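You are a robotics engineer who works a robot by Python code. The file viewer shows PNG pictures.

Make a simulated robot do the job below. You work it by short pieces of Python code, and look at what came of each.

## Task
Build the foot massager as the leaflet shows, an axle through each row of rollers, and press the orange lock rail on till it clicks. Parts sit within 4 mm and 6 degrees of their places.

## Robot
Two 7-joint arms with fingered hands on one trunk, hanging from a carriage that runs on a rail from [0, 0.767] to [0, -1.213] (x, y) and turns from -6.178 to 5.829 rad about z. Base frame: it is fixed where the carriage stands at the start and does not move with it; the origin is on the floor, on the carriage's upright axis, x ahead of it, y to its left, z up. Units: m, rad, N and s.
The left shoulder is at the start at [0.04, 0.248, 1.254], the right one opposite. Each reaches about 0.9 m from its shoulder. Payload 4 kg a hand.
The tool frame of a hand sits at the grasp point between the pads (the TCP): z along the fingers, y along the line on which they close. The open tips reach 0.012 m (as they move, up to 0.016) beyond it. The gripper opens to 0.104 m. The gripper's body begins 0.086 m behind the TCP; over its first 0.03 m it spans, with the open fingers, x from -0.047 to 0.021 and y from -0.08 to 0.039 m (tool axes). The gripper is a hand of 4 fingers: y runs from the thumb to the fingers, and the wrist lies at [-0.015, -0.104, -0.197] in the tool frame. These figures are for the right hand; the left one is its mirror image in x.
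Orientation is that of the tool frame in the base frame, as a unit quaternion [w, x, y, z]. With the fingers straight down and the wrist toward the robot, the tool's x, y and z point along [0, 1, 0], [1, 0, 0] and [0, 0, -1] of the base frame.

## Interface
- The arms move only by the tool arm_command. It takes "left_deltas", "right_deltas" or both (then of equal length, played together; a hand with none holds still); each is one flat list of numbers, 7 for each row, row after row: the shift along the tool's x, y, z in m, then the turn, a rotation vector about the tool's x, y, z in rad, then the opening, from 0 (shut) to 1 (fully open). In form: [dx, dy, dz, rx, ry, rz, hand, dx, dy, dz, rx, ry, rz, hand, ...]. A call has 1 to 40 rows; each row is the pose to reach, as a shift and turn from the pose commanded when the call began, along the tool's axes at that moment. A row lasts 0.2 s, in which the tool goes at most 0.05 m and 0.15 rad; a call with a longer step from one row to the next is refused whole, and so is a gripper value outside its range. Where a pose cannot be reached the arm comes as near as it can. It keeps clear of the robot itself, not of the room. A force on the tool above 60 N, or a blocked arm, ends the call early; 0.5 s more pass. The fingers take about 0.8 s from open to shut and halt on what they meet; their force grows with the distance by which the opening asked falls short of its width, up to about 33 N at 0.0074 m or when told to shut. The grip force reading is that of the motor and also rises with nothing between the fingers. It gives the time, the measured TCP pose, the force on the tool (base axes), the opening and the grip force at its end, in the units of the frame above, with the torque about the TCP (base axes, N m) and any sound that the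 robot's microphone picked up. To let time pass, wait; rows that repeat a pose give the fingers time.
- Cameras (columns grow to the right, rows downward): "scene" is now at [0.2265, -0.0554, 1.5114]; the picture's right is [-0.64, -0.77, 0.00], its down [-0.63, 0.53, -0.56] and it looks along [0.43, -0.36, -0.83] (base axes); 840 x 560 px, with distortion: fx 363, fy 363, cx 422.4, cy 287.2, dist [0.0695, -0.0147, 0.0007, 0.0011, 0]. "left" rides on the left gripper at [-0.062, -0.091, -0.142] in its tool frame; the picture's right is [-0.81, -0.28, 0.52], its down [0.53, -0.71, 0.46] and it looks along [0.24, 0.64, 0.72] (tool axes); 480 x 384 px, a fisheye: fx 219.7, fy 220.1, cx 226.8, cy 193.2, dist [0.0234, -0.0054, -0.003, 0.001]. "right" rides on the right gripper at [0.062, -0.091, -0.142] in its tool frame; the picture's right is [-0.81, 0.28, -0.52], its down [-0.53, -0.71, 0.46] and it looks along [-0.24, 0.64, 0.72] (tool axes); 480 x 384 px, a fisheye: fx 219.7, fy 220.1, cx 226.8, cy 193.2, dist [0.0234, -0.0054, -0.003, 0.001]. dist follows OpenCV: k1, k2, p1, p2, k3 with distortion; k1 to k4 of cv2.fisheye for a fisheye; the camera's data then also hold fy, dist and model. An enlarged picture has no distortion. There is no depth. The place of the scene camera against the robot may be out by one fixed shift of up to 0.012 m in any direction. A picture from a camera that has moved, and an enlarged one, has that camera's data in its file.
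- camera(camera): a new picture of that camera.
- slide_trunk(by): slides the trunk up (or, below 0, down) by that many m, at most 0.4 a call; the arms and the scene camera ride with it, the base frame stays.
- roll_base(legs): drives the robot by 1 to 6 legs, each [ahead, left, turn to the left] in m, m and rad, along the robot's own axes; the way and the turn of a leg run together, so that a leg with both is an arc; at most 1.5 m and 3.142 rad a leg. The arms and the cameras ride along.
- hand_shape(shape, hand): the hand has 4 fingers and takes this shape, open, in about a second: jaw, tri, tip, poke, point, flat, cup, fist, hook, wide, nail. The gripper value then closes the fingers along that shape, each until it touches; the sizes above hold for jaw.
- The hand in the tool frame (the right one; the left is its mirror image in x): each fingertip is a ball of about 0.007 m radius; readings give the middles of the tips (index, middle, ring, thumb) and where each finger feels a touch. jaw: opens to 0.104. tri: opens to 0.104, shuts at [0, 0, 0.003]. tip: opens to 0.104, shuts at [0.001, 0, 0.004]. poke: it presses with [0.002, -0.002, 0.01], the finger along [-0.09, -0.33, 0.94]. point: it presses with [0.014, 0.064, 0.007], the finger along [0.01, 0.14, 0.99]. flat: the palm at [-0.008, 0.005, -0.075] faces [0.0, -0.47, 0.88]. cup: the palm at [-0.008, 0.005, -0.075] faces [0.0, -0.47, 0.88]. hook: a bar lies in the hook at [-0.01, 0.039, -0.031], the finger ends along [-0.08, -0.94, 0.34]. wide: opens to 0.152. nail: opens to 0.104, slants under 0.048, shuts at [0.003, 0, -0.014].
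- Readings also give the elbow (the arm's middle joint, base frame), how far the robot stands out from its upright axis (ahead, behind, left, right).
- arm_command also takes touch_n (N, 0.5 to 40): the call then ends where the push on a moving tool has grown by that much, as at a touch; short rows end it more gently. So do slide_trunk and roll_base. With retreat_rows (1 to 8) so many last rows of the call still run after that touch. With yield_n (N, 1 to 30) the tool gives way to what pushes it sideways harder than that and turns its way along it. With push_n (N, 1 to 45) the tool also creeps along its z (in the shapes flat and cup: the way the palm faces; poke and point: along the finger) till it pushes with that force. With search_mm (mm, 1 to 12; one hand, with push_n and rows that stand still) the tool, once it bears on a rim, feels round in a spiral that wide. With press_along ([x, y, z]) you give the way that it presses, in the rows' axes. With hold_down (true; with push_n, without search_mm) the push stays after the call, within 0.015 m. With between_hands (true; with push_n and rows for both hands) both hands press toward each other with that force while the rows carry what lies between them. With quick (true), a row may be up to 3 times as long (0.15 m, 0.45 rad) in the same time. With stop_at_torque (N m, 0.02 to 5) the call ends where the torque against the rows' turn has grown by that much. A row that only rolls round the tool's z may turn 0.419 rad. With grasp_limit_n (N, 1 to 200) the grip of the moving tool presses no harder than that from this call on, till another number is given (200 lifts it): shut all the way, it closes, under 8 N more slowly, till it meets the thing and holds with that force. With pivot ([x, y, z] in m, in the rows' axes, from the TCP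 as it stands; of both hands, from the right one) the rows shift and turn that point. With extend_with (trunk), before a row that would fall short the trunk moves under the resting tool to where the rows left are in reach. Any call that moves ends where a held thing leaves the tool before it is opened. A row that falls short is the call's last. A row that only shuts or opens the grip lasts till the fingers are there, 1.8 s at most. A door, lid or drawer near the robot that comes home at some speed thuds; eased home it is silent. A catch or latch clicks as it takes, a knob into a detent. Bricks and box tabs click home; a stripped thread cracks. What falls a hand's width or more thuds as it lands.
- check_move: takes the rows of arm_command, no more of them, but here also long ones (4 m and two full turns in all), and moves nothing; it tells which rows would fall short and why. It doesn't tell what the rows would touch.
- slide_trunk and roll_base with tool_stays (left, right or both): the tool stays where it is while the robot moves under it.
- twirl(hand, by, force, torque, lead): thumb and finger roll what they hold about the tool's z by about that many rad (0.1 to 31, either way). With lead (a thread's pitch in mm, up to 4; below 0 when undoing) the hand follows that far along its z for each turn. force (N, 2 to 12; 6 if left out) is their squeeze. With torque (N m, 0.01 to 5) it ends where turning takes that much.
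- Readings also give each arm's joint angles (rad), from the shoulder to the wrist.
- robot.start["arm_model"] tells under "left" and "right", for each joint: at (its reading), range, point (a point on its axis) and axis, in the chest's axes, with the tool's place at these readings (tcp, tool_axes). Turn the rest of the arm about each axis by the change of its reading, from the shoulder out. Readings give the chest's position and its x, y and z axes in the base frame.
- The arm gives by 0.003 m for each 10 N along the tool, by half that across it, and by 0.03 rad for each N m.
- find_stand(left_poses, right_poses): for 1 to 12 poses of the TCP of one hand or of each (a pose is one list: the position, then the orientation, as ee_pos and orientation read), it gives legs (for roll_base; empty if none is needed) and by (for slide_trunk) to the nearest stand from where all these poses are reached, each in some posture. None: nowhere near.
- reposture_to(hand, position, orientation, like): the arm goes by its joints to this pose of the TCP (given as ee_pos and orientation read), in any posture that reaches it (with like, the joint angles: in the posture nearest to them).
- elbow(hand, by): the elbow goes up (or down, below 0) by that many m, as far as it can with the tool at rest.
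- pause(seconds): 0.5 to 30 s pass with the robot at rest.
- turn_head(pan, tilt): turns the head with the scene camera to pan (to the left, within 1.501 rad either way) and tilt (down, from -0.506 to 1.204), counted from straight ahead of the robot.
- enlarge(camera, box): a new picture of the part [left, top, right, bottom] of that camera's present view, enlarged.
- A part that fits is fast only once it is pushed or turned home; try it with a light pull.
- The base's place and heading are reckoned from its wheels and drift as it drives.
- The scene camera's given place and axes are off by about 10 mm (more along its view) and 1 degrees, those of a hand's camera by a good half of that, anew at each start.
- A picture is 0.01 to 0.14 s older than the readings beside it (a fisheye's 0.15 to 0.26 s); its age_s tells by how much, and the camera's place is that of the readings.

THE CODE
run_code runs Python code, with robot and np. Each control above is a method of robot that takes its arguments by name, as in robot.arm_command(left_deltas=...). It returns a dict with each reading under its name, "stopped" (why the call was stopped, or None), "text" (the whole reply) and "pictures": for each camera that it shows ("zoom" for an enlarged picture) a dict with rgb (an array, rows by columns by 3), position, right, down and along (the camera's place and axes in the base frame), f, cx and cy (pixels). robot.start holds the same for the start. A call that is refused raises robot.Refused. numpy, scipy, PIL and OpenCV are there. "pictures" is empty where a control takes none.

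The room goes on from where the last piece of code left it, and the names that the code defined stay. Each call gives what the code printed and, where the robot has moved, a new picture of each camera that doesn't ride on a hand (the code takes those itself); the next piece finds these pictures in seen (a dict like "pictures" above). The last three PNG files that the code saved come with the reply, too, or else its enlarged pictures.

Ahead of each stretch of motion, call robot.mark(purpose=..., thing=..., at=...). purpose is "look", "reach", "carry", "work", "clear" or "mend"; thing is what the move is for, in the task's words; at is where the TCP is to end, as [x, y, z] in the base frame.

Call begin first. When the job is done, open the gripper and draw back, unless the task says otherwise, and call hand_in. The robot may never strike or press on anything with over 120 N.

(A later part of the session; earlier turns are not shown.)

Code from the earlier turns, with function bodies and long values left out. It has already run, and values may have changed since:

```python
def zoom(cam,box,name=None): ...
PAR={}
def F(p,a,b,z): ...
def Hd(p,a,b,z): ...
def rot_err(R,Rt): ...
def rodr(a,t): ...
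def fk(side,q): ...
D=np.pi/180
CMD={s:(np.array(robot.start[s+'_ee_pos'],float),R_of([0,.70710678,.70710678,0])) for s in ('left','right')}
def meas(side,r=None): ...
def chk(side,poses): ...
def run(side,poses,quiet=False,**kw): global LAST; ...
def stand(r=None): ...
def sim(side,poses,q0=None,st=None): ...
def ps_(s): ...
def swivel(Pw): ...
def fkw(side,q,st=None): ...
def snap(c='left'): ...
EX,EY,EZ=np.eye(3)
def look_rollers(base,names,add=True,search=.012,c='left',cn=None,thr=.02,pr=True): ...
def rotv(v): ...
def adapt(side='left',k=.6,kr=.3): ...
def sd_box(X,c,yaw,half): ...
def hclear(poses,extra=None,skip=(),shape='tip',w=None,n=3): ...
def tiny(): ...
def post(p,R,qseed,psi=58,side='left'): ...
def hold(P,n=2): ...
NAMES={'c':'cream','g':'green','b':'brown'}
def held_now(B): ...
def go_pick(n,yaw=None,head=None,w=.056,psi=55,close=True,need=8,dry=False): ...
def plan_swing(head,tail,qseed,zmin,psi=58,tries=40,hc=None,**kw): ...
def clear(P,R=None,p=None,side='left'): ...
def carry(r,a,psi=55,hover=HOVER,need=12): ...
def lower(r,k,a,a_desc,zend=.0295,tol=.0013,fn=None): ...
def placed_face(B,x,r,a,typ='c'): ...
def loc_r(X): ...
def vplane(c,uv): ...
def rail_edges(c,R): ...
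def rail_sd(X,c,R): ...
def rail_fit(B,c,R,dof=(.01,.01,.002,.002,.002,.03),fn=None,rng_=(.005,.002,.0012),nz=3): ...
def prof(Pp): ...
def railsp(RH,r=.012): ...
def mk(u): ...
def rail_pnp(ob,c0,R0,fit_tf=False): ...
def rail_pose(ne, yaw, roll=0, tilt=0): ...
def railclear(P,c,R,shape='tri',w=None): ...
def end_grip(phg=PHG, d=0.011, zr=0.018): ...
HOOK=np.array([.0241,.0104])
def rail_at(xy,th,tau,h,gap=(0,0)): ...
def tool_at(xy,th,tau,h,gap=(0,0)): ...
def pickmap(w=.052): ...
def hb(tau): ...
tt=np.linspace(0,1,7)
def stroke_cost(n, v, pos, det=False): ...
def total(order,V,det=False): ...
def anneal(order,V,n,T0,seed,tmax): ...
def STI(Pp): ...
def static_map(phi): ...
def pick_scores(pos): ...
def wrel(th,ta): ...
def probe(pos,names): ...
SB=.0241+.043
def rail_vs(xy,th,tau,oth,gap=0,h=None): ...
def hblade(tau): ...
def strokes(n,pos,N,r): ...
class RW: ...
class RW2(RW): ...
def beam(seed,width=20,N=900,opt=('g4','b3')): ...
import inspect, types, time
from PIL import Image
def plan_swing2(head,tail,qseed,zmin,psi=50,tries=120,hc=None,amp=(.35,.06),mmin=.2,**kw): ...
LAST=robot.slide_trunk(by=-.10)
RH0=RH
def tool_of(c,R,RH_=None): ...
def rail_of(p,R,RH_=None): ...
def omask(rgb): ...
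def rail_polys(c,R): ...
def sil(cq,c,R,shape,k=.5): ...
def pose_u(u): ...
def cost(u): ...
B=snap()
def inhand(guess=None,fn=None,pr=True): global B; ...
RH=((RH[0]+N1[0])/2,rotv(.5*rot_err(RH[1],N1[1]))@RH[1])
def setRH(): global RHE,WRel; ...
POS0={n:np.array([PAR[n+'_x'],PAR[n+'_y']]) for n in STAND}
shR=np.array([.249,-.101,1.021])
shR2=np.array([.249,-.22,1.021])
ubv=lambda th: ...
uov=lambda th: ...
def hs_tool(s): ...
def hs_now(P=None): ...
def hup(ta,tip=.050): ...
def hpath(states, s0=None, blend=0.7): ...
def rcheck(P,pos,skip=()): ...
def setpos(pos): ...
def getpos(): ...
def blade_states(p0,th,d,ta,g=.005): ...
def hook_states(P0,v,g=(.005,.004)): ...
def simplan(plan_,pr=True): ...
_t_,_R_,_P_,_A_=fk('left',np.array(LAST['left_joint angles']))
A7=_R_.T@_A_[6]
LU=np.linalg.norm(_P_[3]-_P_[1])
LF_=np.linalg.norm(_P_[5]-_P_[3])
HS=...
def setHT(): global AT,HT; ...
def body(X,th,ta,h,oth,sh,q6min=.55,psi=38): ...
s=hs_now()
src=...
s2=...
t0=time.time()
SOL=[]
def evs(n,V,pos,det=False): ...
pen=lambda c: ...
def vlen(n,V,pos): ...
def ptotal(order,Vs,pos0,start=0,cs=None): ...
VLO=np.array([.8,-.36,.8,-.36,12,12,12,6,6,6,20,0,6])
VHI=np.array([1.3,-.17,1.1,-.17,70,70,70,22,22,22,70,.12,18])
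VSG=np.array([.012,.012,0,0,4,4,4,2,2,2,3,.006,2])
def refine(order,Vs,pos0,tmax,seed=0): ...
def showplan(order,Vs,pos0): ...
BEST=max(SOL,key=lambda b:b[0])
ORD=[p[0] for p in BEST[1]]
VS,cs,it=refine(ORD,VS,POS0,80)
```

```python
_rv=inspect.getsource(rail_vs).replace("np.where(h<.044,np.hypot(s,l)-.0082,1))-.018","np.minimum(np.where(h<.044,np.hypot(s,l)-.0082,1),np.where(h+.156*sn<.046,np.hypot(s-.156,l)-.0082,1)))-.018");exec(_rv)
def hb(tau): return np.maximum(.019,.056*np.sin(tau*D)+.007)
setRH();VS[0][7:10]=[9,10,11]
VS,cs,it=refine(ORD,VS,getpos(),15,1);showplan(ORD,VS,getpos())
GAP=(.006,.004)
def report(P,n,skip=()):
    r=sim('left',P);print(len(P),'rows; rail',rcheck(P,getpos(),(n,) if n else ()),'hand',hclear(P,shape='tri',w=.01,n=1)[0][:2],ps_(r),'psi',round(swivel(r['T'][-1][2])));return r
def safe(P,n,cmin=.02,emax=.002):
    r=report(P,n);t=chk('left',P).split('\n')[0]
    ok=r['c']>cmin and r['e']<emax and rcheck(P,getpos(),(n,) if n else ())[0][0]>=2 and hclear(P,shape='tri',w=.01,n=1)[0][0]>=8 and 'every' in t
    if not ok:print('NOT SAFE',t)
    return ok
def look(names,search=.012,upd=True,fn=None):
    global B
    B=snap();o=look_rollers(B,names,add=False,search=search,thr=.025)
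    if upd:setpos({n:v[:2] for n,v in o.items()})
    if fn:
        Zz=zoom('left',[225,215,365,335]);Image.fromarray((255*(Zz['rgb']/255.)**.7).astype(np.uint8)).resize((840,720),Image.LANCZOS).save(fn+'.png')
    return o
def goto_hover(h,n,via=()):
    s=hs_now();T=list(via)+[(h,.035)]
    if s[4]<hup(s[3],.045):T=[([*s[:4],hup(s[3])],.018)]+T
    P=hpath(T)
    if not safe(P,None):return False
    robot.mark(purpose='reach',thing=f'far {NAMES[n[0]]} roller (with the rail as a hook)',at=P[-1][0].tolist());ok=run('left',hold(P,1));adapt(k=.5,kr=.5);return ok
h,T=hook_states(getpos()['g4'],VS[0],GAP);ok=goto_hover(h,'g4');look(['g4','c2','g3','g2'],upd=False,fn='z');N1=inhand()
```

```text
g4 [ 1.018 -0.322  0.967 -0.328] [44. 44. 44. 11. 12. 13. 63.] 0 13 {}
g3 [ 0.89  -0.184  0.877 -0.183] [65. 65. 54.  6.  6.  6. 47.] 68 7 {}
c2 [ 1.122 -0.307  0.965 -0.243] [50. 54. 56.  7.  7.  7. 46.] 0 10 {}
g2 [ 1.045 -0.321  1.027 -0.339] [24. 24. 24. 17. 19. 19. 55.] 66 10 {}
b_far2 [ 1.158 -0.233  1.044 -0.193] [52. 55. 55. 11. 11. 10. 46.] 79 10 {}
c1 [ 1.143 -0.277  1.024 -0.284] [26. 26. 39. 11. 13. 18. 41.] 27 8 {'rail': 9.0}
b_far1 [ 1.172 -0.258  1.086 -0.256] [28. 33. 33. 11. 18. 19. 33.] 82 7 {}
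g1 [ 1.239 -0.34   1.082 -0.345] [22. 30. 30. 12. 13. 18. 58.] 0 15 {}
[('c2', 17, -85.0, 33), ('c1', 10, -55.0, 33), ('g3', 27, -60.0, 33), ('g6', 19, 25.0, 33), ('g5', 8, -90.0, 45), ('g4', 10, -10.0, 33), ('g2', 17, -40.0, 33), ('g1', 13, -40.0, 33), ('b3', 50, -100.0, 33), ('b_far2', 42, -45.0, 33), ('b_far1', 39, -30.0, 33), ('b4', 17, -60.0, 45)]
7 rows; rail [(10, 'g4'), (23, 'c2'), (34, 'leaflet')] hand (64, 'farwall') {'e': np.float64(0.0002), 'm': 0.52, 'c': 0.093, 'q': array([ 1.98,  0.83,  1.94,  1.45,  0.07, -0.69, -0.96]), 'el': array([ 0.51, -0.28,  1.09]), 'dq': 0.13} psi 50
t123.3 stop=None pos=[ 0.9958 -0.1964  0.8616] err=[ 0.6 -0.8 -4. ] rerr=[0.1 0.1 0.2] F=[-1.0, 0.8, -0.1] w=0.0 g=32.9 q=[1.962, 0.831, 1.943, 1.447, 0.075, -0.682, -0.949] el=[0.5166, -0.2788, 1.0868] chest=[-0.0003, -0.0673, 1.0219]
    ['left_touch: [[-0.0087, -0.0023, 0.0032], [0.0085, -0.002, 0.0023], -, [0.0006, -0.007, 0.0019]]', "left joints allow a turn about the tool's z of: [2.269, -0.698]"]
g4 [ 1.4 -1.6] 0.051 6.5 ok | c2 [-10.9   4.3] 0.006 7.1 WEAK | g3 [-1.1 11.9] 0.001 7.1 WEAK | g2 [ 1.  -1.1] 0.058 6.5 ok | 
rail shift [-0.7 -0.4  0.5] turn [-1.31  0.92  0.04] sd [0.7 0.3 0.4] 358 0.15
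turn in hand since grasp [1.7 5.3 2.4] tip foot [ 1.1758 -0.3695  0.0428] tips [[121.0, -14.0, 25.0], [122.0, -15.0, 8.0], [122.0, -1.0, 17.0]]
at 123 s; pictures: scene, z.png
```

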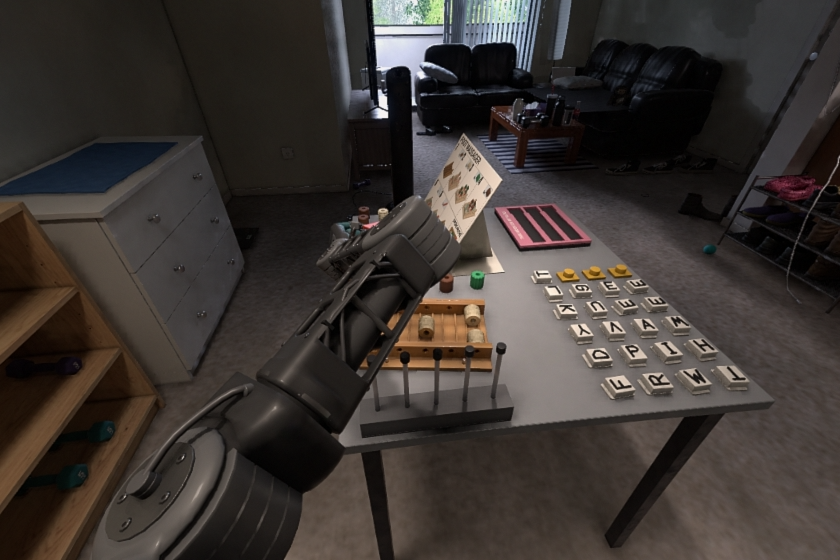

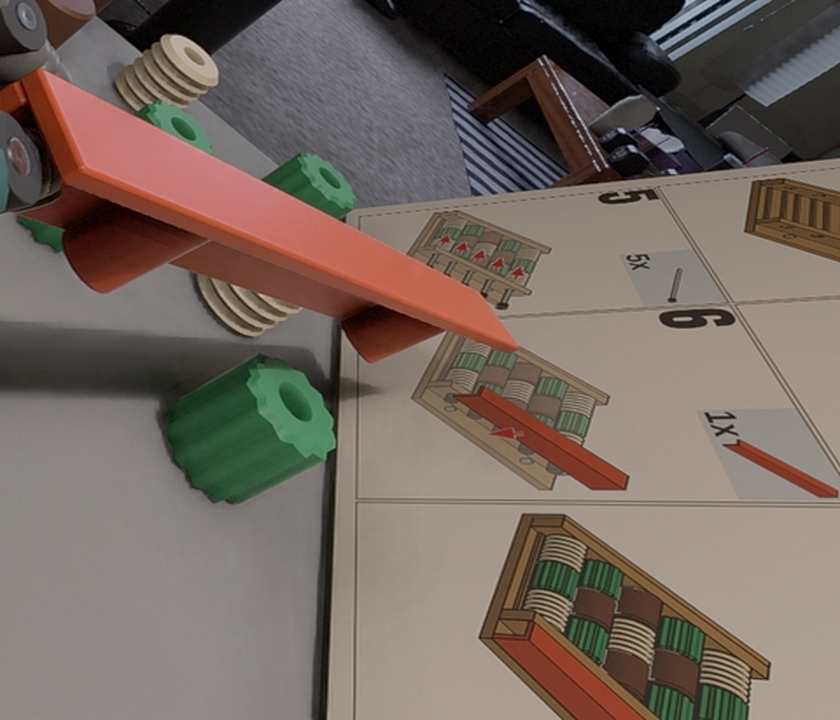

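```python
def updRH(N,k=.5):
    global RH
    RH=(RH[0]+k*(N[0]-RH[0]),rotv(k*rot_err(RH[1],N[1]))@RH[1]);setRH();setHT()
updRH(N1,.6);adapt(k=.6,kr=0);setpos({'g4':getpos()['g4']+[.001,-.001]})
def pull(n,v,g=None):
    h,T=hook_states(getpos()[n],v,g or GAP);P=hpath(T[:4])
    if not safe(P,n):return False
    robot.mark(purpose='work',thing=f'draw the far {NAMES[n[0]]} roller into reach',at=P[-1][0].tolist());ok=run('left',hold(P,1))
    s=hs_now(meas('left'));print('nest at',s.round(4));setpos({n:s[:2]});return ok
ok=pull('g4',VS[0]);look(['g4','g5','c2','g3'],upd=False,fn='z')
```

```text
12 rows; rail [(7, 'table'), (11, 'b3'), (13, 'leaflet')] hand (29, 'farwall') {'e': np.float64(0.0002), 'm': 0.52, 'c': 0.05, 'q': array([ 1.98,  0.59,  2.01,  1.97,  0.17, -0.96, -0.98]), 'el': array([ 0.46, -0.33,  1.11]), 'dq': 0.08} psi 51
t126.4 stop=None pos=[ 0.8603 -0.1934  0.8359] err=[-0.3  0.9  3.4] rerr=[-0.3  0.1 -0.2] F=[-0.5, 0.4, -0.9] w=0.0 g=32.7 q=[2.009, 0.597, 1.997, 1.976, 0.152, -0.967, -0.99] el=[0.4646, -0.3285, 1.1171] chest=[0.0002, -0.0681, 1.0193]
    ['left_touch: [[-0.0092, -0.0021, 0.002], [0.0097, -0.0027, 0.0026], -, [0.0002, -0.0074, 0.0019]]', "left joints allow a turn about the tool's z of: [4.363, -1.047]"]
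nest at [ 9.65700e-01 -3.28000e-01  4.39892e+01  1.27971e+01  2.34000e-02]
g4 [-0.2 -1.4] 0.046 6.2 ok | g5 [ 1.9 -1.9] 0.057 6.5 ok | c2 [ 2.  -1.7] 0.048 6.5 ok | g3 [ 1.7 -1.4] 0.059 6.5 ok |
at 126 s; pictures: scene, z.png
```

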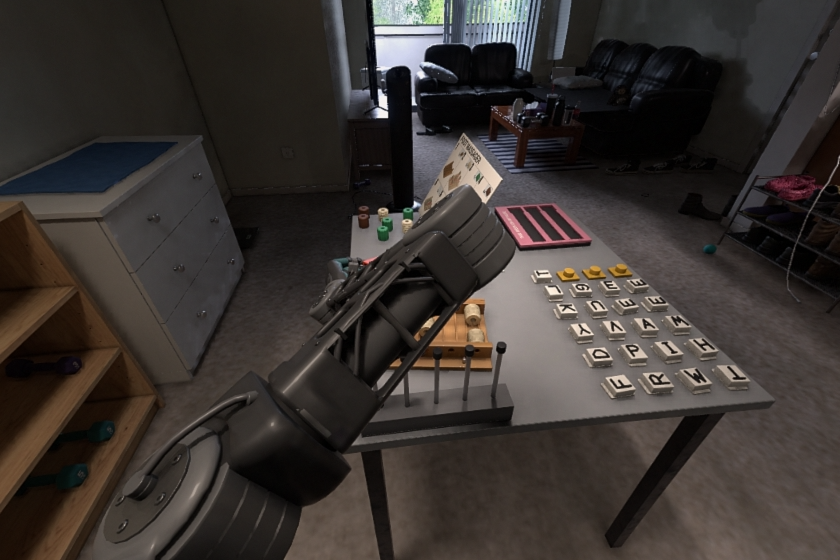

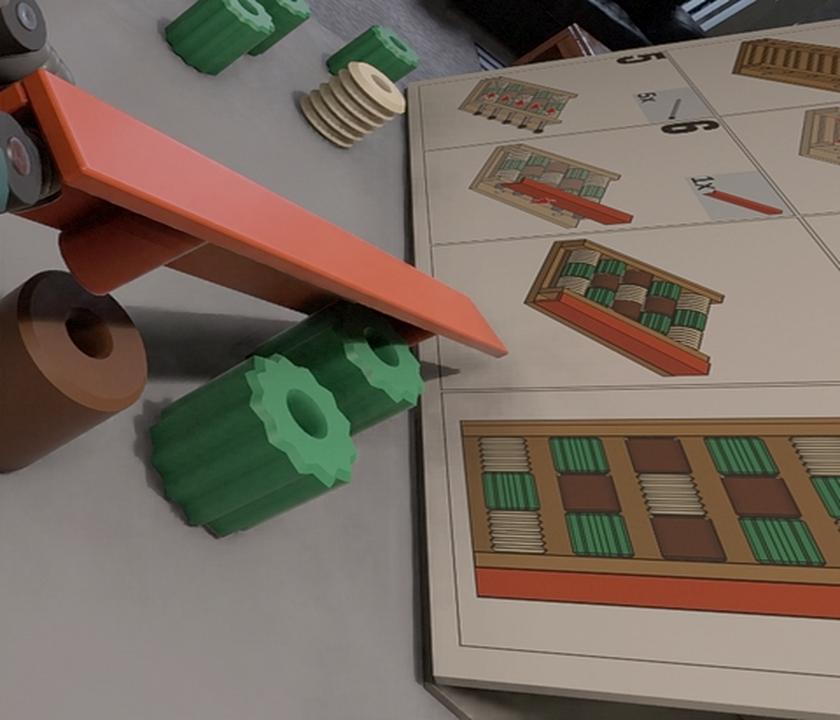

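```python
adapt(k=.6,kr=.3);setpos({'g4':getpos()['g4']+[-.001,-.001]});ORD.pop(0);VS.pop(0)
def off_states():
    s=hs_now();o=-(.005*ubv(s[2])+.0035*uov(s[2]));return [([*(s[:2]+o*.8),s[2],s[3],s[4]+.003],.006),([*(s[:2]+o),s[2],s[3],hup(s[3],.052)],.018)]
def to_hook(n,v,dry=False,via=(),g=None):
    S=off_states()+list(via);P0=getpos()[n];pos=getpos()
    if v[11]>0:
        h,T=blade_states(P0,v[10],v[11],v[12],.006);h[4]+=.003;S+=[(h,.035)]+T;P0=P0+v[11]*uov(v[10])
    h,_=hook_states(P0,v,g or GAP);h[4]+=.003;S+=[(h,.03)];P=hpath(S)
    r=sim('left',P);rc_=rcheck(P[3:],pos,(n,));hc_=hclear(P,shape='tri',w=.01,n=1)[0][:2];t=chk('left',P).split('\n')[0]
    print(len(P),'rows; rail',rc_,'hand',hc_,ps_(r),'psi',round(swivel(r['T'][-1][2])),t)
    if dry or r['c']<.02 or r['e']>.002 or rc_[0][0]<3 or hc_[0]<8 or 'every' not in t: return False
    robot.mark(purpose='work' if v[11]>0 else 'reach',thing=f'far {NAMES[n[0]]} roller (with the rail as a hook)',at=P[-1][0].tolist());ok=run('left',hold(P,1));setpos({n:P0});adapt(k=.4,kr=.4);return ok
VS,cs,it=refine(ORD,VS,getpos(),12,2);showplan(ORD,VS,getpos())
ok=to_hook('g3',VS[0])
if ok: look(['g3','c2','g4','g2'],upd=False,fn='z');N1=inhand()
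```

```text
g3 [ 0.889 -0.186  0.867 -0.183] [63. 63. 49.  6.  6.  6. 48.] 67 7 {}
c2 [ 1.124 -0.31   0.959 -0.224] [50. 62. 62.  7.  7.  7. 43.] 0 6 {}
g2 [ 1.058 -0.326  1.029 -0.348] [25. 25. 25. 17. 18. 18. 54.] 66 9 {}
b_far2 [ 1.155 -0.232  1.042 -0.188] [53. 56. 57. 11. 11. 12. 46.] 81 10 {}
c1 [ 1.142 -0.277  1.025 -0.284] [26. 25. 34. 11. 13. 16. 41.] 26 8 {}
b_far1 [ 1.172 -0.259  1.088 -0.258] [28. 33. 33. 11. 17. 17. 33.] 83 7 {}
g1 [ 1.24  -0.34   1.084 -0.346] [22. 30. 30. 12. 13. 18. 57.] 0 17 {}
[('c2', 19, -80.0, 33), ('c1', 10, -55.0, 33), ('g3', 29, -100.0, 33), ('g6', 19, 25.0, 33), ('g5', 6, -95.0, 45), ('g4', 11, -90.0, 33), ('g2', 12, -50.0, 33), ('g1', 13, -40.0, 33), ('b3', 50, -100.0, 33), ('b_far2', 48, -50.0, 33), ('b_far1', 30, -30.0, 33), ('b4', 17, -60.0, 45)]
24 rows; rail [(15, 'table'), (18, 'c2'), (20, 'g2')] hand (37, 'nearwall') {'e': np.float64(0.0003), 'm': 0.52, 'c': 0.054, 'q': array([ 2.06,  1.33,  1.9 ,  0.95, -0.4 , -0.97, -0.72]), 'el': array([ 0.57, -0.14,  1.03]), 'dq': 0.21} psi 46 every row is in reach
t131.7 stop=None pos=[ 1.038  -0.1266  0.8473] err=[-0.9 -1.3 -0.8] rerr=[ 0.2 -0.3  0.1] F=[-0.5, -0.3, -2.1] w=0.0004 g=33.1 q=[2.028, 1.321, 1.916, 0.96, -0.386, -0.97, -0.73] el=[0.5707, -0.1415, 1.0343] chest=[0.0001, -0.0683, 1.0193]
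    ['left_touch: [[-0.0081, -0.0019, 0.0035], [0.009, -0.0023, 0.0034], -, [0.0003, -0.007, 0.0022]]', "left joints allow a turn about the tool's z of: [0.698, -1.222]"]
g3 [ 1.6 -0.8] 0.043 6.5 ok | c2 [-3.1  7.6] 0.001 6.2 WEAK | g4 [-0.2  1.4] 0.059 6.5 ok | g2 [-0.2  0.8] 0.039 6.2 ok | 
rail shift [-0.7  0.2  0.2] turn [-1.41  1.97  0.08] sd [0.6 0.5 0.3] 365 0.15
turn in hand since grasp [1.4 8.6 1.9] tip foot [ 1.152  -0.3505  0.0347] tips [[121.0, -15.0, 27.0], [121.0, -15.0, 11.0], [122.0, -1.0, 19.0]]
at 132 s; pictures: scene, z.png
```

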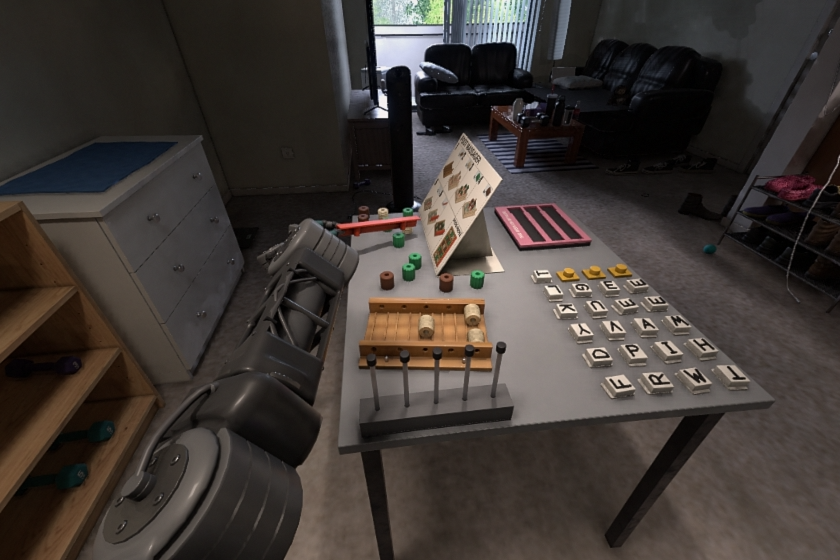

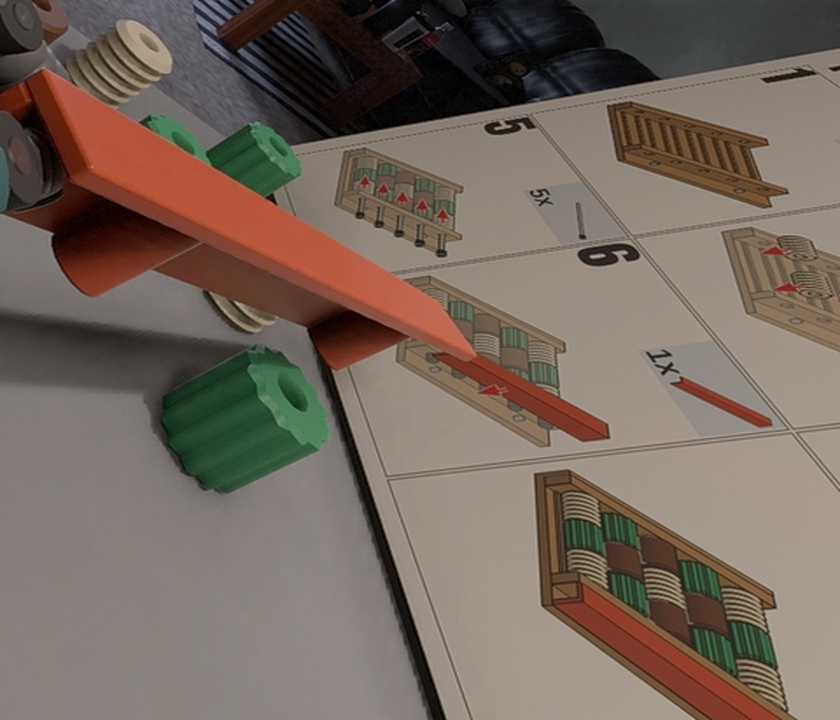

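```python
updRH(N1,.9);setpos({'g3':getpos()['g3']+[.0015,-.001]});VS[0][11]=0
def off_states():
    s=hs_now();o=-(.005*ubv(s[2])+.0035*uov(s[2]));return [([*(s[:2]+o*.8),s[2],s[3],s[4]+.002],.005),([*(s[:2]+o),s[2],s[3],s[4]+.008],.006),([*(s[:2]+o),s[2],s[3],hup(s[3],.052)],.010)]
def blade_states(p0,th,d,ta,g=.005):
    a=p0+SB*ubv(th);h=hblade(ta)+.003;s=lambda t,hh:[*(a+t*uov(th)),th,ta,hh]
    return s(-g,hup(ta)),[(s(-g,h+.008),.011),(s(-g+.001,h),.006),(s(d,h),.014),(s(d-.004,h+.006),.006),(s(d-.005,hup(ta,.049)),.010)]
def hook_states(P0,v,g=(.005,.004)):
    V,E,TH,TA=v[:2],v[2:4],v[4:7],v[7:10];o=lambda th,k=1:-k*(g[0]*ubv(th)+g[1]*uov(th))
    return [*(P0+o(TH[0])),TH[0],TA[0],hup(TA[0])],[([*(P0+o(TH[0])),TH[0],TA[0],hb(TA[0])+.008],.011),([*(P0+o(TH[0],.9)),TH[0],TA[0],hb(TA[0])+.001],.006),([*P0,TH[0],TA[0],hb(TA[0])],.008),([*V,TH[1],TA[1],hb(TA[1])],.02),([*E,TH[2],TA[2],hb(TA[2])],.02)]
def pull(n,v,g=None):
    h,T=hook_states(getpos()[n],v,g or GAP);P=hpath(T)
    if not safe(P,n):return False
    robot.mark(purpose='work',thing=f'draw the far {NAMES[n[0]]} roller into reach',at=P[-1][0].tolist());ok=run('left',hold(P,1))
    s=hs_now(meas('left'));print('nest at',s.round(4));setpos({n:s[:2]});return ok
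VLO[7:10]=9;VLO[12]=9;VS=[np.clip(v,VLO,VHI) for v in VS]
VS,cs,it=refine(ORD,VS,getpos(),25,3);showplan(ORD,VS,getpos());print(hs_now())
ok=pull('g3',VS[0])
if ok: look(['g3','b3','g5','g4'],upd=False,fn='z');N1=inhand()
```

```text
g3 [ 0.894 -0.184  0.879 -0.182] [65. 65. 52.  9.  9.  9. 52.] 0 11 {}
c2 [ 1.131 -0.311  0.964 -0.238] [49. 58. 58.  9.  9.  9. 38.] 0 9 {}
g2 [ 1.105 -0.316  1.031 -0.345] [23. 24. 24. 18. 18. 18. 55.] 64 14 {}
b_far2 [ 1.15  -0.229  1.05  -0.191] [52. 56. 56. 11. 11. 11. 46.] 78 11 {}
c1 [ 1.141 -0.277  1.021 -0.286] [25. 25. 28. 12. 17. 19. 41.] 25 9 {}
b_far1 [ 1.171 -0.257  1.084 -0.252] [28. 35. 36. 12. 16. 20. 33.] 80 9 {}
g1 [ 1.249 -0.338  1.084 -0.344] [22. 31. 31. 13. 14. 18. 61.] 0 15 {}
[('c2', 19, -85.0, 33), ('c1', 10, -55.0, 33), ('g3', 28, -95.0, 33), ('g6', 19, 25.0, 33), ('g5', 6, -95.0, 45), ('g4', 11, -90.0, 33), ('g2', 13, -40.0, 33), ('g1', 13, -40.0, 33), ('b3', 50, -100.0, 33), ('b_far2', 36, -35.0, 33), ('b_far1', 39, -30.0, 33), ('b4', 17, -60.0, 45)]
[ 1.09622651e+00 -2.90018232e-01  6.30137728e+01  9.11773281e+00
  4.57694458e-02]
20 rows; rail [(10, 'table'), (14, 'b3'), (17, 'c2')] hand (60, 'table') {'e': np.float64(0.0001), 'm': 0.34, 'c': 0.076, 'q': array([ 2.07,  1.08,  1.82,  2.02, -0.15, -1.64, -0.89]), 'el': array([ 0.55, -0.21,  1.07]), 'dq': 0.11} psi 56
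t136.3 stop=None pos=[ 0.7915 -0.0306  0.8211] err=[-0.4  0.5  0.5] rerr=[ 0.  -0.1 -0.2] F=[0.2, 0.1, -0.7] w=0.0004 g=33.2 q=[2.056, 1.08, 1.831, 2.018, -0.147, -1.639, -0.89] el=[0.5533, -0.2074, 1.074] chest=[0.0001, -0.0679, 1.0234]
    ['left_touch: [[-0.0083, -0.0027, 0.003], [0.0092, -0.0022, 0.0019], -, [-0.0006, -0.007, 0.0016]]', "left joints allow a turn about the tool's z of: [0.698, -2.618]"]
nest at [ 8.77700e-01 -1.81900e-01  5.26694e+01  8.96430e+00  1.96000e-02]
g3 [-1.1  0.8] 0.054 6.5 ok | b3 [0.8 0.1] 0.05 6.2 ok | g5 [ 0.8 -0.7] 0.05 6.5 ok | g4 [-0.1  1.4] 0.049 6.5 ok | 
rail shift [-0.8 -1.3  1.1] turn [ 0.55 -1.23 -1.44] sd [0.8 0.6 0.4] 341 0.12
turn in hand since grasp [ 0.1 11.5  2.1] tip foot [ 0.9474 -0.2247 -0.0013] tips [[122.0, -14.0, 25.0], [121.0, -14.0, 9.0], [123.0, -1.0, 17.0]]
at 136 s; pictures: scene, z.png
```

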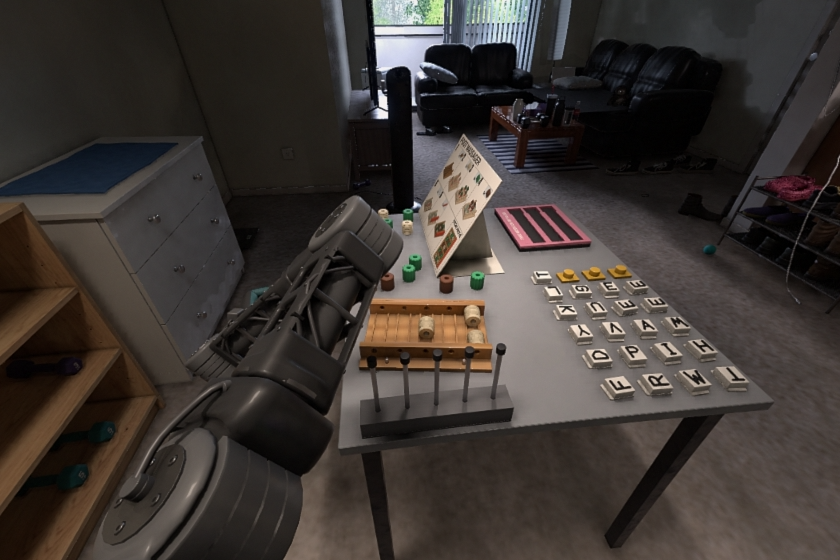

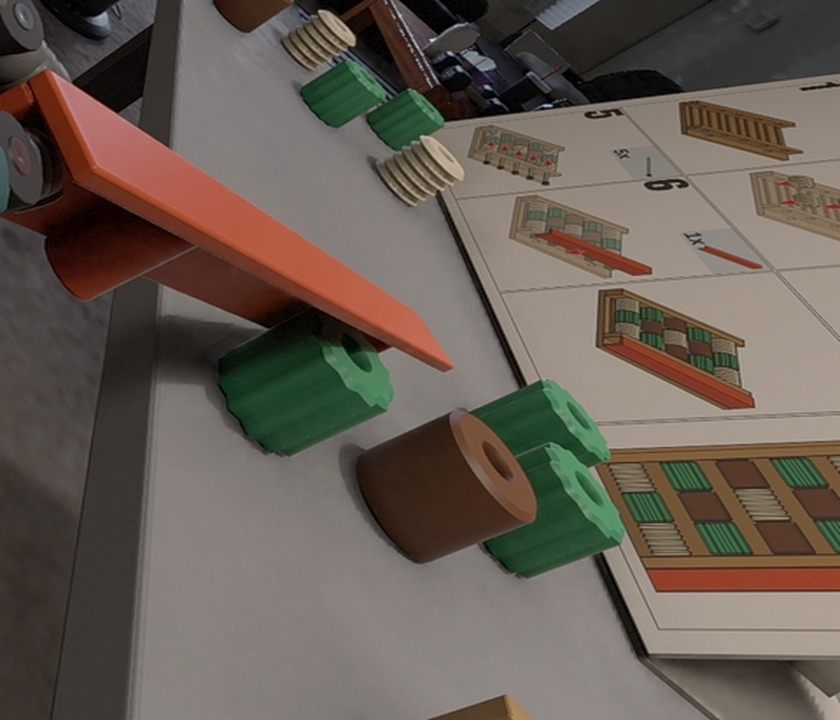

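```python
updRH(N1,.9);setpos({'g3':getpos()['g3']+[-.001,.0008]});ORD.pop(0);VS.pop(0)
def hb(tau): return .056*np.sin(tau*D)+.001
def hup(ta,tip=.062): return tip+.056*np.sin(ta*D)
def hblade(tau): return .016+.056*np.sin(tau*D)
setRH();setHT();VLO[7:10]=14;VLO[12]=9;VHI[7:10]=24;VS=[np.clip(v+np.r_[np.zeros(7),3,3,3,0,0,3],VLO,VHI) for v in VS]
VS,cs,it=refine(ORD,VS,getpos(),60,4);print(np.round(cs,2));showplan(ORD,VS,getpos());print(hs_now())
simplan([(n,v,0) for n,v in zip(ORD,VS)]) if False else None
```

```text
[0.03 0.01 0.01 0.07 0.02 0.03 0.13]
c2 [ 1.106 -0.308  0.956 -0.238] [48. 59. 59. 14. 14. 14. 39.] 0 10 {}
g2 [ 1.103 -0.316  1.035 -0.341] [22. 22. 22. 21. 21. 21. 54.] 66 16 {}
b_far2 [ 1.142 -0.229  1.037 -0.191] [52. 55. 55. 17. 17. 17. 45.] 81 14 {}
c1 [ 1.141 -0.278  1.021 -0.286] [25. 25. 25. 14. 20. 21. 41.] 26 11 {}
b_far1 [ 1.235 -0.253  1.081 -0.239] [29. 38. 38. 14. 14. 23. 33.] 80 11 {}
g1 [ 1.252 -0.338  1.086 -0.342] [21. 30. 30. 15. 15. 20. 65.] 0 16 {}
[('c2', 15, -90.0, 33), ('c1', 10, -55.0, 33), ('g3', 29, -75.0, 33), ('g6', 19, 25.0, 33), ('g5', 6, -95.0, 45), ('g4', 11, -90.0, 33), ('g2', 16, -35.0, 33), ('g1', 17, -40.0, 33), ('b3', 50, -100.0, 33), ('b_far2', 31, -30.0, 33), ('b_far1', 47, -25.0, 33), ('b4', 17, -60.0, 45)]
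[ 8.81375893e-01 -1.78102523e-01  5.10851479e+01  1.18876141e+01
  1.05753384e-02]
at 136 s; pictures: none, as the robot has not moved
```

```python
def off_states():
    s=hs_now();o=-(.005*ubv(s[2])+.0035*uov(s[2]));return [([*(s[:2]+o*.8),s[2],s[3],s[4]+.001],.005),([*(s[:2]+o),s[2],s[3],s[4]+.008],.007),([*(s[:2]+o),s[2],s[3],hup(s[3],.056)],.014)]
def blade_states(p0,th,d,ta,g=.005):
    a=p0+SB*ubv(th);h=hblade(ta)+.004;s=lambda t,hh:[*(a+t*uov(th)),th,ta,hh]
    return s(-g,hup(ta,.059)),[(s(-g,h+.008),.014),(s(-g+.001,h),.007),(s(d,h),.015),(s(d-.004,h+.006),.007),(s(d-.005,hup(ta,.062)),.014)]
ok=to_hook('c2',VS[0])
if ok: look(['c2','g1','g2','c1'],upd=False,fn='z');N1=inhand()
```

```text
18 rows; rail [(9, 'g3'), (26, 'table'), (31, 'g1')] hand (88, 'g3') {'e': np.float64(0.0002), 'm': 0.38, 'c': 0.076, 'q': array([ 1.97,  1.15,  1.95,  0.89, -0.2 , -0.52, -0.75]), 'el': array([ 0.56, -0.19,  1.05]), 'dq': 0.16} psi 48 every row is in reach
t140.3 stop=None pos=[ 1.0888 -0.1866  0.8961] err=[ 0.4 -0.3  0.5] rerr=[-0.1 -0.   0. ] F=[0.4, 0.2, -0.2] w=0.0004 g=33.0 q=[1.981, 1.148, 1.936, 0.89, -0.204, -0.522, -0.747] el=[0.5597, -0.1952, 1.0546] chest=[-0.0003, -0.0675, 1.0213]
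    ['left_touch: [[-0.008, -0.0026, 0.0028], [0.0079, -0.0015, 0.002], -, [-0.0003, -0.0073, 0.0021]]', "left joints allow a turn about the tool's z of: [0.698, -0.349]"]
c2 [2.3 0.1] 0.051 6.5 ok | g1 [-8.6 -7. ] 0.009 6.2 WEAK | g2 [2.  0.2] 0.042 6.5 ok | c1 [6.5 7.7] 0.03 7.1 ok | 
rail shift [-1.  -0.1  0.5] turn [-0.36  0.27 -0.08] sd [0.7 0.4 0.4] 383 0.14
turn in hand since grasp [ 1.5 13.4  1.6] tip foot [ 1.2477 -0.3704  0.0559] tips [[122.0, -15.0, 26.0], [121.0, -15.0, 10.0], [123.0, -1.0, 18.0]]
at 140 s; pictures: scene, z.png
```

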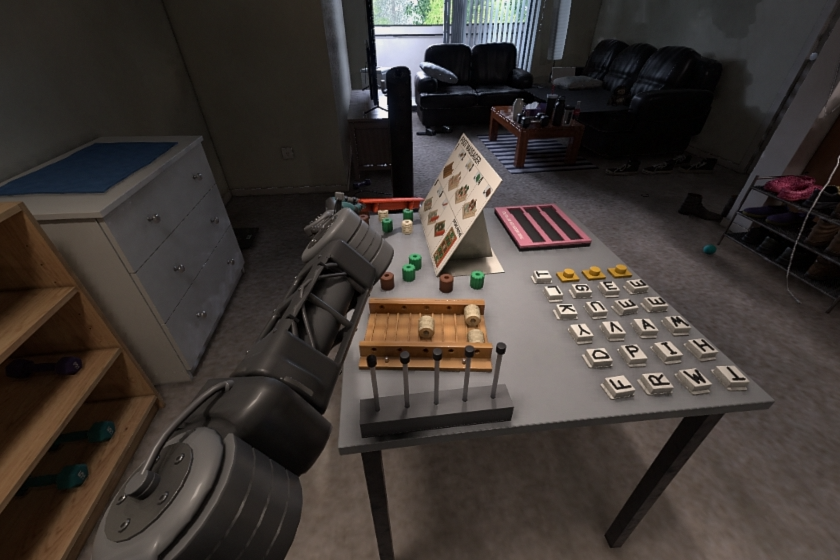

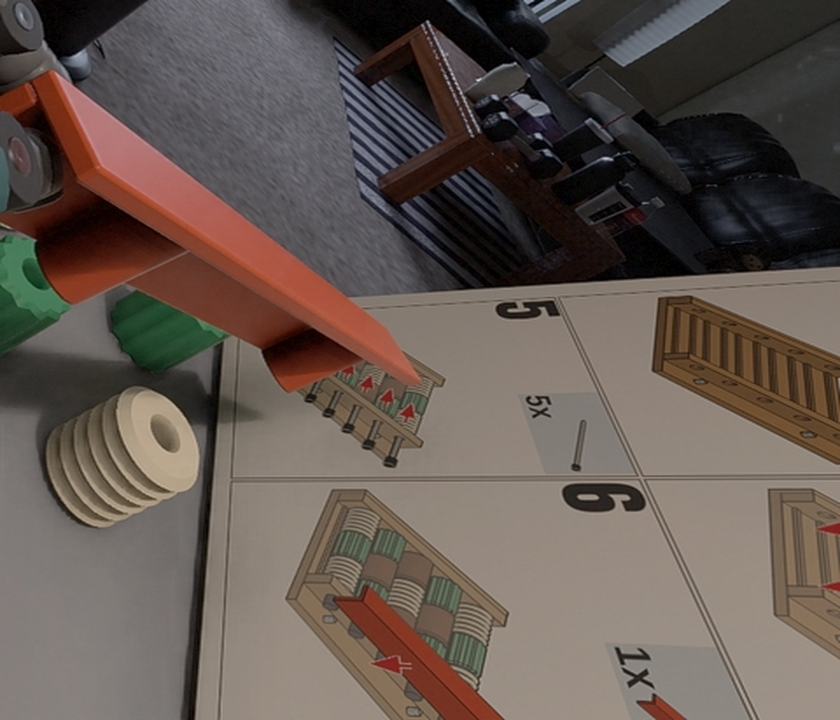

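```python
def nominal(N,turn=11.3):
    t=rot_err(RH0[1],N[1])[1]/D;Q=rodr(EY,(turn-t)*D);pv=np.array([0,-.004,.003]);return pv+Q@(N[0]-pv),Q@N[1]
updRH(nominal(N1),.8);setpos({'c2':getpos()['c2']+[.002,0]})
def safe(P,n,cmin=.02,emax=.002):
    r=report(P,n);t=chk('left',P).split('\n')[0];rc_=[x for x in rcheck(P,getpos(),(n,) if n else ()) if not(x[1]=='table' and x[0]>=-2)]
    ok=r['c']>cmin and r['e']<emax and rc_[0][0]>=2 and hclear(P,shape='tri',w=.01,n=1)[0][0]>=8 and 'every' in t
    if not ok:print('NOT SAFE',t)
    return ok
ok=pull('c2',VS[0])
if ok: look(['c2','g3','g5','g4','g2'],upd=False,fn='z');N1=inhand()
```

```text
20 rows; rail [(1, 'table'), (10, 'g1'), (10, 'leaflet')] hand (29, 'g3') {'e': np.float64(0.0002), 'm': 0.3, 'c': 0.056, 'q': array([ 1.92,  1.05,  1.87,  1.7 , -0.2 , -1.41, -0.78]), 'el': array([ 0.55, -0.22,  1.06]), 'dq': 0.11} psi 59
t144.8 stop=None pos=[ 0.8891 -0.0813  0.8306] err=[-0.9  0.6 -1.2] rerr=[ 0.1  0.2 -0. ] F=[0.9, 0.2, -0.7] w=0.0003 g=33.2 q=[1.923, 1.056, 1.868, 1.7, -0.208, -1.415, -0.78] el=[0.546, -0.2218, 1.0599] chest=[-0.0002, -0.0663, 1.0202]
    ['left_touch: [[-0.0081, -0.0016, 0.003], [0.0086, -0.0018, 0.0023], -, [-0.0002, -0.0069, 0.0017]]', "left joints allow a turn about the tool's z of: [2.269, -2.618]"]
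nest at [ 9.54600e-01 -2.37600e-01  5.93985e+01  1.42195e+01  1.26000e-02]
c2 [ 1.3 -1.4] 0.042 6.2 ok | g3 [-0.1 -0.2] 0.058 6.5 ok | g5 [ 0.4 -2.3] 0.054 6.5 ok | g4 [-0.2 -1.1] 0.053 6.5 ok | g2 [ 3.2 -3.2] 0.047 6.5 ok | 
rail shift [-1.2 -0.9  0.4] turn [-0.42  0.03 -1.02] sd [0.7 0.6 0.4] 338 0.13
turn in hand since grasp [ 0.8 11.   2.4] tip foot [ 1.0165e+00 -2.9290e-01  7.0000e-04] tips [[123.0, -14.0, 25.0], [121.0, -14.0, 9.0], [123.0, -0.0, 17.0]]
at 145 s; pictures: scene, z.png
```

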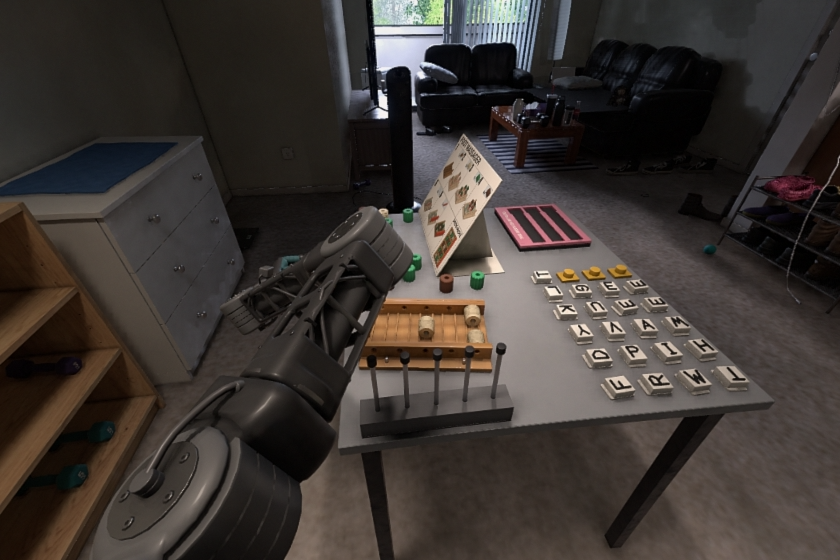

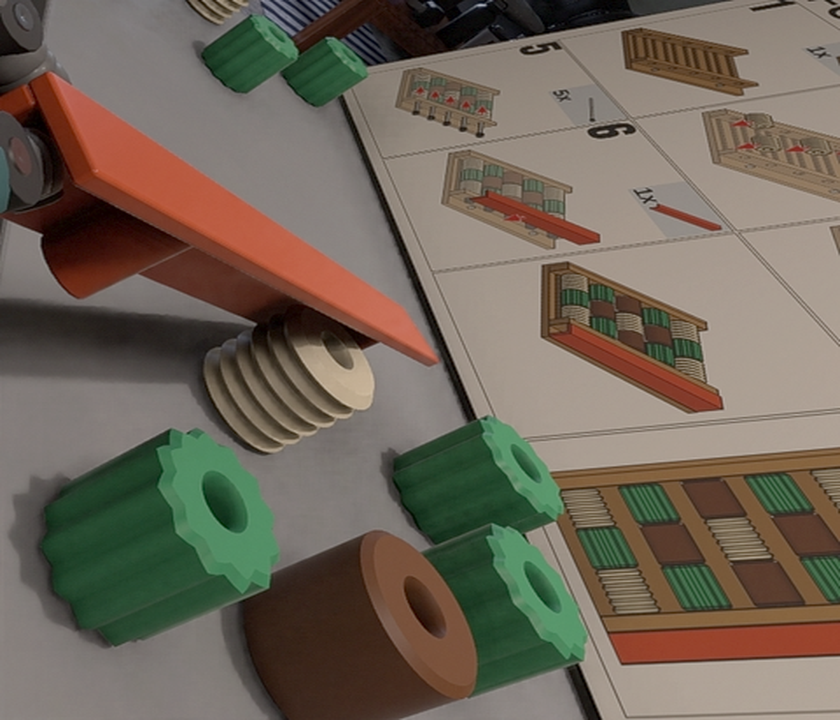

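```python
updRH(nominal(N1),.5);setpos({'c2':getpos()['c2']+[.001,-.001]});ORD.pop(0);VS.pop(0)
def offs(s):
    o=-(.005*ubv(s[2])+.0035*uov(s[2]));return [([*(s[:2]+o*.8),s[2],s[3],s[4]+.001],.005),([*(s[:2]+o),s[2],s[3],s[4]+.008],.007),([*(s[:2]+o),s[2],s[3],hup(s[3],.056)],.014)]
def phases(n,v,P0,s):
    S=offs(s)
    if v[11]>0:
        h,T=blade_states(P0,v[10],v[11],v[12],.006);h[4]+=.003;S+=[(h,.035)]+T;P0=P0+v[11]*uov(v[10])
    h,T=hook_states(P0,v,GAP);h[4]+=.003;S+=[(h,.03)];return hpath(S,s),hpath(T,np.array(h)),np.array(T[-1][0])
def fullsim(order,Vs):
    pos=getpos();s=hs_now();q=np.array(LAST['left_joint angles']);st=stand()
    for n,v in zip(order,Vs):
        if n=='g1': st=(st[0]-.12,st[1],st[2]);s=s+[0,-.12,0,0,0]
        A_,B_,s=phases(n,v,pos[n],s)
        for nm,P in (('to',A_),('pull',B_)):
            r=sim('left',P,q,st);q=r['T'][-1][0];Q=np.array([t[0] for t in r['T']]);ps=[round(swivel(t[2])) for t in r['T']]
            print(n,nm,len(P),'e',r['e'],'m',r['m'],'arm',r['c'],'dq',r['dq'],'psi',min(ps),max(ps),ps[-1],'q6max',Q[:,5].max().round(2),'q4min',Q[:,3].min().round(2),r['q'])
        pos[n]=v[2:4]
VS,cs,it=refine(ORD,VS,getpos(),15,5);showplan(ORD,VS,getpos());fullsim(ORD,VS)
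```

```text
g2 [ 1.108 -0.319  1.038 -0.342] [22. 22. 22. 21. 21. 21. 55.] 64 16 {}
b_far2 [ 1.141 -0.226  1.045 -0.191] [52. 54. 55. 17. 17. 17. 46.] 78 14 {}
c1 [ 1.141 -0.277  1.026 -0.286] [25. 25. 25. 15. 18. 20. 41.] 26 12 {}
b_far1 [ 1.235 -0.254  1.085 -0.241] [25. 38. 38. 15. 15. 23. 33.] 80 11 {}
g1 [ 1.253 -0.338  1.087 -0.34 ] [21. 31. 31. 15. 15. 21. 67.] 0 18 {}
[('c2', 15, -90.0, 33), ('c1', 10, -55.0, 33), ('g3', 29, -75.0, 33), ('g6', 19, 25.0, 33), ('g5', 6, -95.0, 45), ('g4', 15, -95.0, 33), ('g2', 14, -35.0, 33), ('g1', 17, -40.0, 33), ('b3', 50, -100.0, 33), ('b_far2', 29, -40.0, 33), ('b_far1', 38, -25.0, 33), ('b4', 17, -60.0, 45)]
g2 to 30 e 0.0003 m 0.61 arm 0.074 dq 0.24 psi 50 69 69 q6max -0.03 q4min 0.62 [ 1.78  0.62  1.78  1.32  0.07 -0.03 -0.59]
g2 pull 14 e 0.0002 m 0.65 arm 0.008 dq 0.07 psi 70 79 79 q6max -0.03 q4min 1.28 [ 1.58  0.24  1.85  1.72  0.22 -0.11 -0.47]
b_far2 to 32 e 0.0003 m 0.63 arm 0.009 dq 0.22 psi 50 79 60 q6max -0.1 q4min 0.63 [ 1.91  1.36  1.77  0.67 -0.46 -0.62 -0.37]
b_far2 pull 15 e 0.0002 m 0.47 arm 0.072 dq 0.14 psi 38 61 61 q6max -0.54 q4min 0.55 [ 1.92  1.17  1.8   1.41 -0.26 -1.15 -0.67]
c1 to 23 e 0.0002 m 0.28 arm 0.005 dq 0.43 psi 29 99 99 q6max 0.16 q4min 0.54 [ 1.21  1.07  1.78  0.57  0.9   0.16 -0.88]
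c1 pull 20 e 0.0002 m 0.59 arm -0.029 dq 0.25 psi 61 124 61 q6max 0.25 q4min 0.39 [ 1.84  0.41  1.98  1.86  0.54 -0.47 -1.04]
b_far1 to 30 e 0.0002 m 0.41 arm -0.003 dq 0.51 psi 28 105 105 q6max 0.14 q4min 0.58 [ 1.14  1.05  1.76  0.65  1.39  0.14 -1.29]
b_far1 pull 19 e 0.0002 m 0.17 arm -0.022 dq 0.41 psi 46 131 53 q6max 0.22 q4min 0.49 [ 2.06  0.82  1.8   1.57 -0.11 -0.65 -0.83]
g1 to 12 e 0.0003 m 0.7 arm 0.009 dq 0.28 psi 52 92 92 q6max 0.15 q4min 0.61 [ 1.27  1.1   1.85  0.61  0.5   0.15 -0.59]
g1 pull 20 e 0.0002 m 0.4 arm -0.022 dq 0.22 psi 74 110 74 q6max 0.23 q4min 0.44 [ 1.66  0.69  1.87  1.64  0.03 -0.58 -0.51]
at 145 s; pictures: none, as the robot has not moved
```

```python
def fullsim(order,Vs,q=None,pr=True,dz=0):
    pos=getpos();s=hs_now();q=np.array(LAST['left_joint angles']) if q is None else q;st=stand();out=[];st=(st[0],st[1],st[2]+dz)
    for n,v in zip(order,Vs):
        if n=='g1': st=(st[0]-.12,st[1],st[2]);s=s+[0,-.12,0,0,0]
        A_,B_,s=phases(n,v,pos[n],s)
        for nm,P in (('to',A_),('pull',B_)):
            r=sim('left',P,q,st);q=r['T'][-1][0];Q=np.array([t[0] for t in r['T']]);ps=[round(swivel(t[2])) for t in r['T']];out.append((n+nm[0],round(r['e']*1000),r['m'],round(r['c']*1000),r['dq'],ps[-1]))
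            if pr:print(n,nm,len(P),'e',r['e'],'m',r['m'],'arm',r['c'],'dq',r['dq'],'psi',min(ps),max(ps),ps[-1],'q6max',Q[:,5].max().round(2),'q4min',Q[:,3].min().round(2),r['q'])
        pos[n]=v[2:4]
    return out
RHs=RH;cmd=CMD['left']
for turn in (11.3,16,20):
    RH=nominal(RHs,turn);setRH()
    for psi in (59,40,25):
        q=post(*cmd,np.array(LAST['left_joint angles']),psi);print(turn,psi,q.round(2),' '.join('%s e%d m%.1f c%d dq%.1f p%d|'%o for o in fullsim(ORD,VS,q,False)))
RH=RHs;setRH()
```

```text
11.3 59 [ 1.93  1.05  1.87  1.7  -0.2  -1.41 -0.78] g2t e0 m0.6 c74 dq0.2 p69| g2p e0 m0.7 c8 dq0.1 p79| b_far2t e0 m0.6 c9 dq0.2 p60| b_far2p e0 m0.5 c72 dq0.1 p61| c1t e0 m0.3 c5 dq0.4 p99| c1p e0 m0.6 c-29 dq0.2 p61| b_far1t e0 m0.4 c-3 dq0.5 p105| b_far1p e0 m0.2 c-22 dq0.4 p53| g1t e0 m0.7 c9 dq0.3 p92| g1p e0 m0.4 c-22 dq0.2 p74|
11.3 40 [ 2.46  1.09  1.61  1.7  -0.39 -1.34 -1.01] g2t e0 m0.5 c94 dq0.2 p67| g2p e0 m0.7 c23 dq0.1 p73| b_far2t e0 m0.3 c24 dq0.2 p36| b_far2p e0 m0.3 c94 dq0.1 p38| c1t e0 m0.3 c69 dq0.7 p26| c1p e0 m0.0 c-54 dq0.5 p131| b_far1t e28 m0.0 c-46 dq0.7 p-173| b_far1p e38 m0.0 c-46 dq0.6 p102| g1t e16 m0.0 c-30 dq0.2 p66| g1p e0 m0.0 c-56 dq0.2 p148|
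11.3 25 [ 2.88  1.08  1.39  1.7  -0.52 -1.26 -1.18] g2t e0 m0.0 c103 dq0.4 p61| g2p e0 m0.5 c61 dq0.1 p54| b_far2t e0 m0.0 c62 dq0.2 p24| b_far2p e0 m0.0 c98 dq0.1 p27| c1t e0 m0.0 c86 dq0.5 p-6| c1p e4 m0.0 c66 dq0.4 p3| b_far1t e0 m0.0 c93 dq0.4 p-9| b_far1p e0 m0.0 c73 dq0.3 p24| g1t e0 m0.3 c-16 dq0.7 p120| g1p e0 m0.2 c-41 dq0.5 p51|
16 59 [ 1.93  1.05  1.87  1.7  -0.2  -1.41 -0.78] g2t e0 m0.6 c69 dq0.3 p74| g2p e0 m0.6 c-11 dq0.1 p83| b_far2t e0 m0.6 c-10 dq0.2 p54| b_far2p e0 m0.4 c75 dq0.1 p57| c1t e0 m0.2 c33 dq0.7 p58| c1p e0 m0.0 c-44 dq0.4 p144| b_far1t e1 m0.0 c-49 dq0.6 p-146| b_far1p e66 m0.0 c-46 dq0.9 p151| g1t e54 m0.0 c-47 dq0.3 p86| g1p e2 m0.0 c-55 dq0.2 p-173|
16 40 [ 2.46  1.09  1.61  1.7  -0.39 -1.34 -1.01] g2t e0 m0.4 c96 dq0.3 p63| g2p e0 m0.6 c36 dq0.1 p62| b_far2t e0 m0.4 c37 dq0.2 p36| b_far2p e0 m0.3 c92 dq0.1 p39| c1t e0 m0.1 c80 dq0.5 p-4| c1p e0 m0.0 c-44 dq0.4 p144| b_far1t e1 m0.0 c-49 dq0.6 p-146| b_far1p e66 m0.0 c-46 dq0.9 p151| g1t e57 m0.0 c-45 dq0.3 p86| g1p e2 m0.0 c-55 dq0.2 p-173|
16 25 [ 2.88  1.08  1.39  1.7  -0.52 -1.26 -1.18] g2t e0 m0.0 c99 dq0.3 p30| g2p e0 m0.4 c89 dq0.1 p26| b_far2t e0 m0.0 c91 dq0.2 p24| b_far2p e0 m0.0 c93 dq0.1 p27| c1t e0 m0.0 c87 dq0.5 p-27| c1p e6 m0.0 c64 dq0.3 p4| b_far1t e0 m0.0 c88 dq0.3 p-17| b_far1p e0 m0.0 c66 dq0.2 p24| g1t e0 m0.3 c47 dq0.5 p41| g1p e2 m0.0 c-61 dq0.6 p-173|
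20 59 [ 1.93  1.05  1.87  1.7  -0.2  -1.41 -0.78] g2t e0 m0.6 c56 dq0.3 p76| g2p e0 m0.6 c-22 dq0.1 p83| b_far2t e0 m0.6 c-21 dq0.2 p49| b_far2p e0 m0.4 c75 dq0.1 p55| c1t e0 m0.1 c47 dq0.5 p40| c1p e1 m0.0 c-46 dq0.4 p144| b_far1t e0 m0.0 c-46 dq0.5 p149| b_far1p e32 m0.0 c-8 dq0.5 p-100| g1t e56 m0.0 c-17 dq0.4 p-113| g1p e0 m0.0 c-33 dq0.2 p-123|
20 40 [ 2.46  1.09  1.61  1.7  -0.39 -1.34 -1.01] g2t e0 m0.4 c96 dq0.3 p43| g2p e0 m0.4 c65 dq0.1 p39| b_far2t e0 m0.3 c67 dq0.2 p34| b_far2p e0 m0.3 c90 dq0.1 p38| c1t e0 m0.0 c81 dq0.5 p-25| c1p e10 m0.0 c62 dq0.4 p5| b_far1t e0 m0.0 c85 dq0.3 p-21| b_far1p e2 m0.0 c59 dq0.3 p35| g1t e0 m0.3 c37 dq0.5 p46| g1p e0 m0.0 c-58 dq0.4 p-163|
20 25 [ 2.88  1.08  1.39  1.7  -0.52 -1.26 -1.18] g2t e0 m0.0 c96 dq0.3 p14| g2p e0 m0.3 c96 dq0.1 p8| b_far2t e0 m0.0 c95 dq0.2 p25| b_far2p e0 m0.0 c89 dq0.1 p27| c1t e0 m0.0 c82 dq0.5 p-34| c1p e10 m0.0 c62 dq0.4 p5| b_far1t e0 m0.0 c85 dq0.3 p-21| b_far1p e2 m0.0 c59 dq0.3 p35| g1t e0 m0.3 c37 dq0.5 p46| g1p e0 m0.0 c-58 dq0.4 p-163|
at 145 s; pictures: none, as the robot has not moved
```

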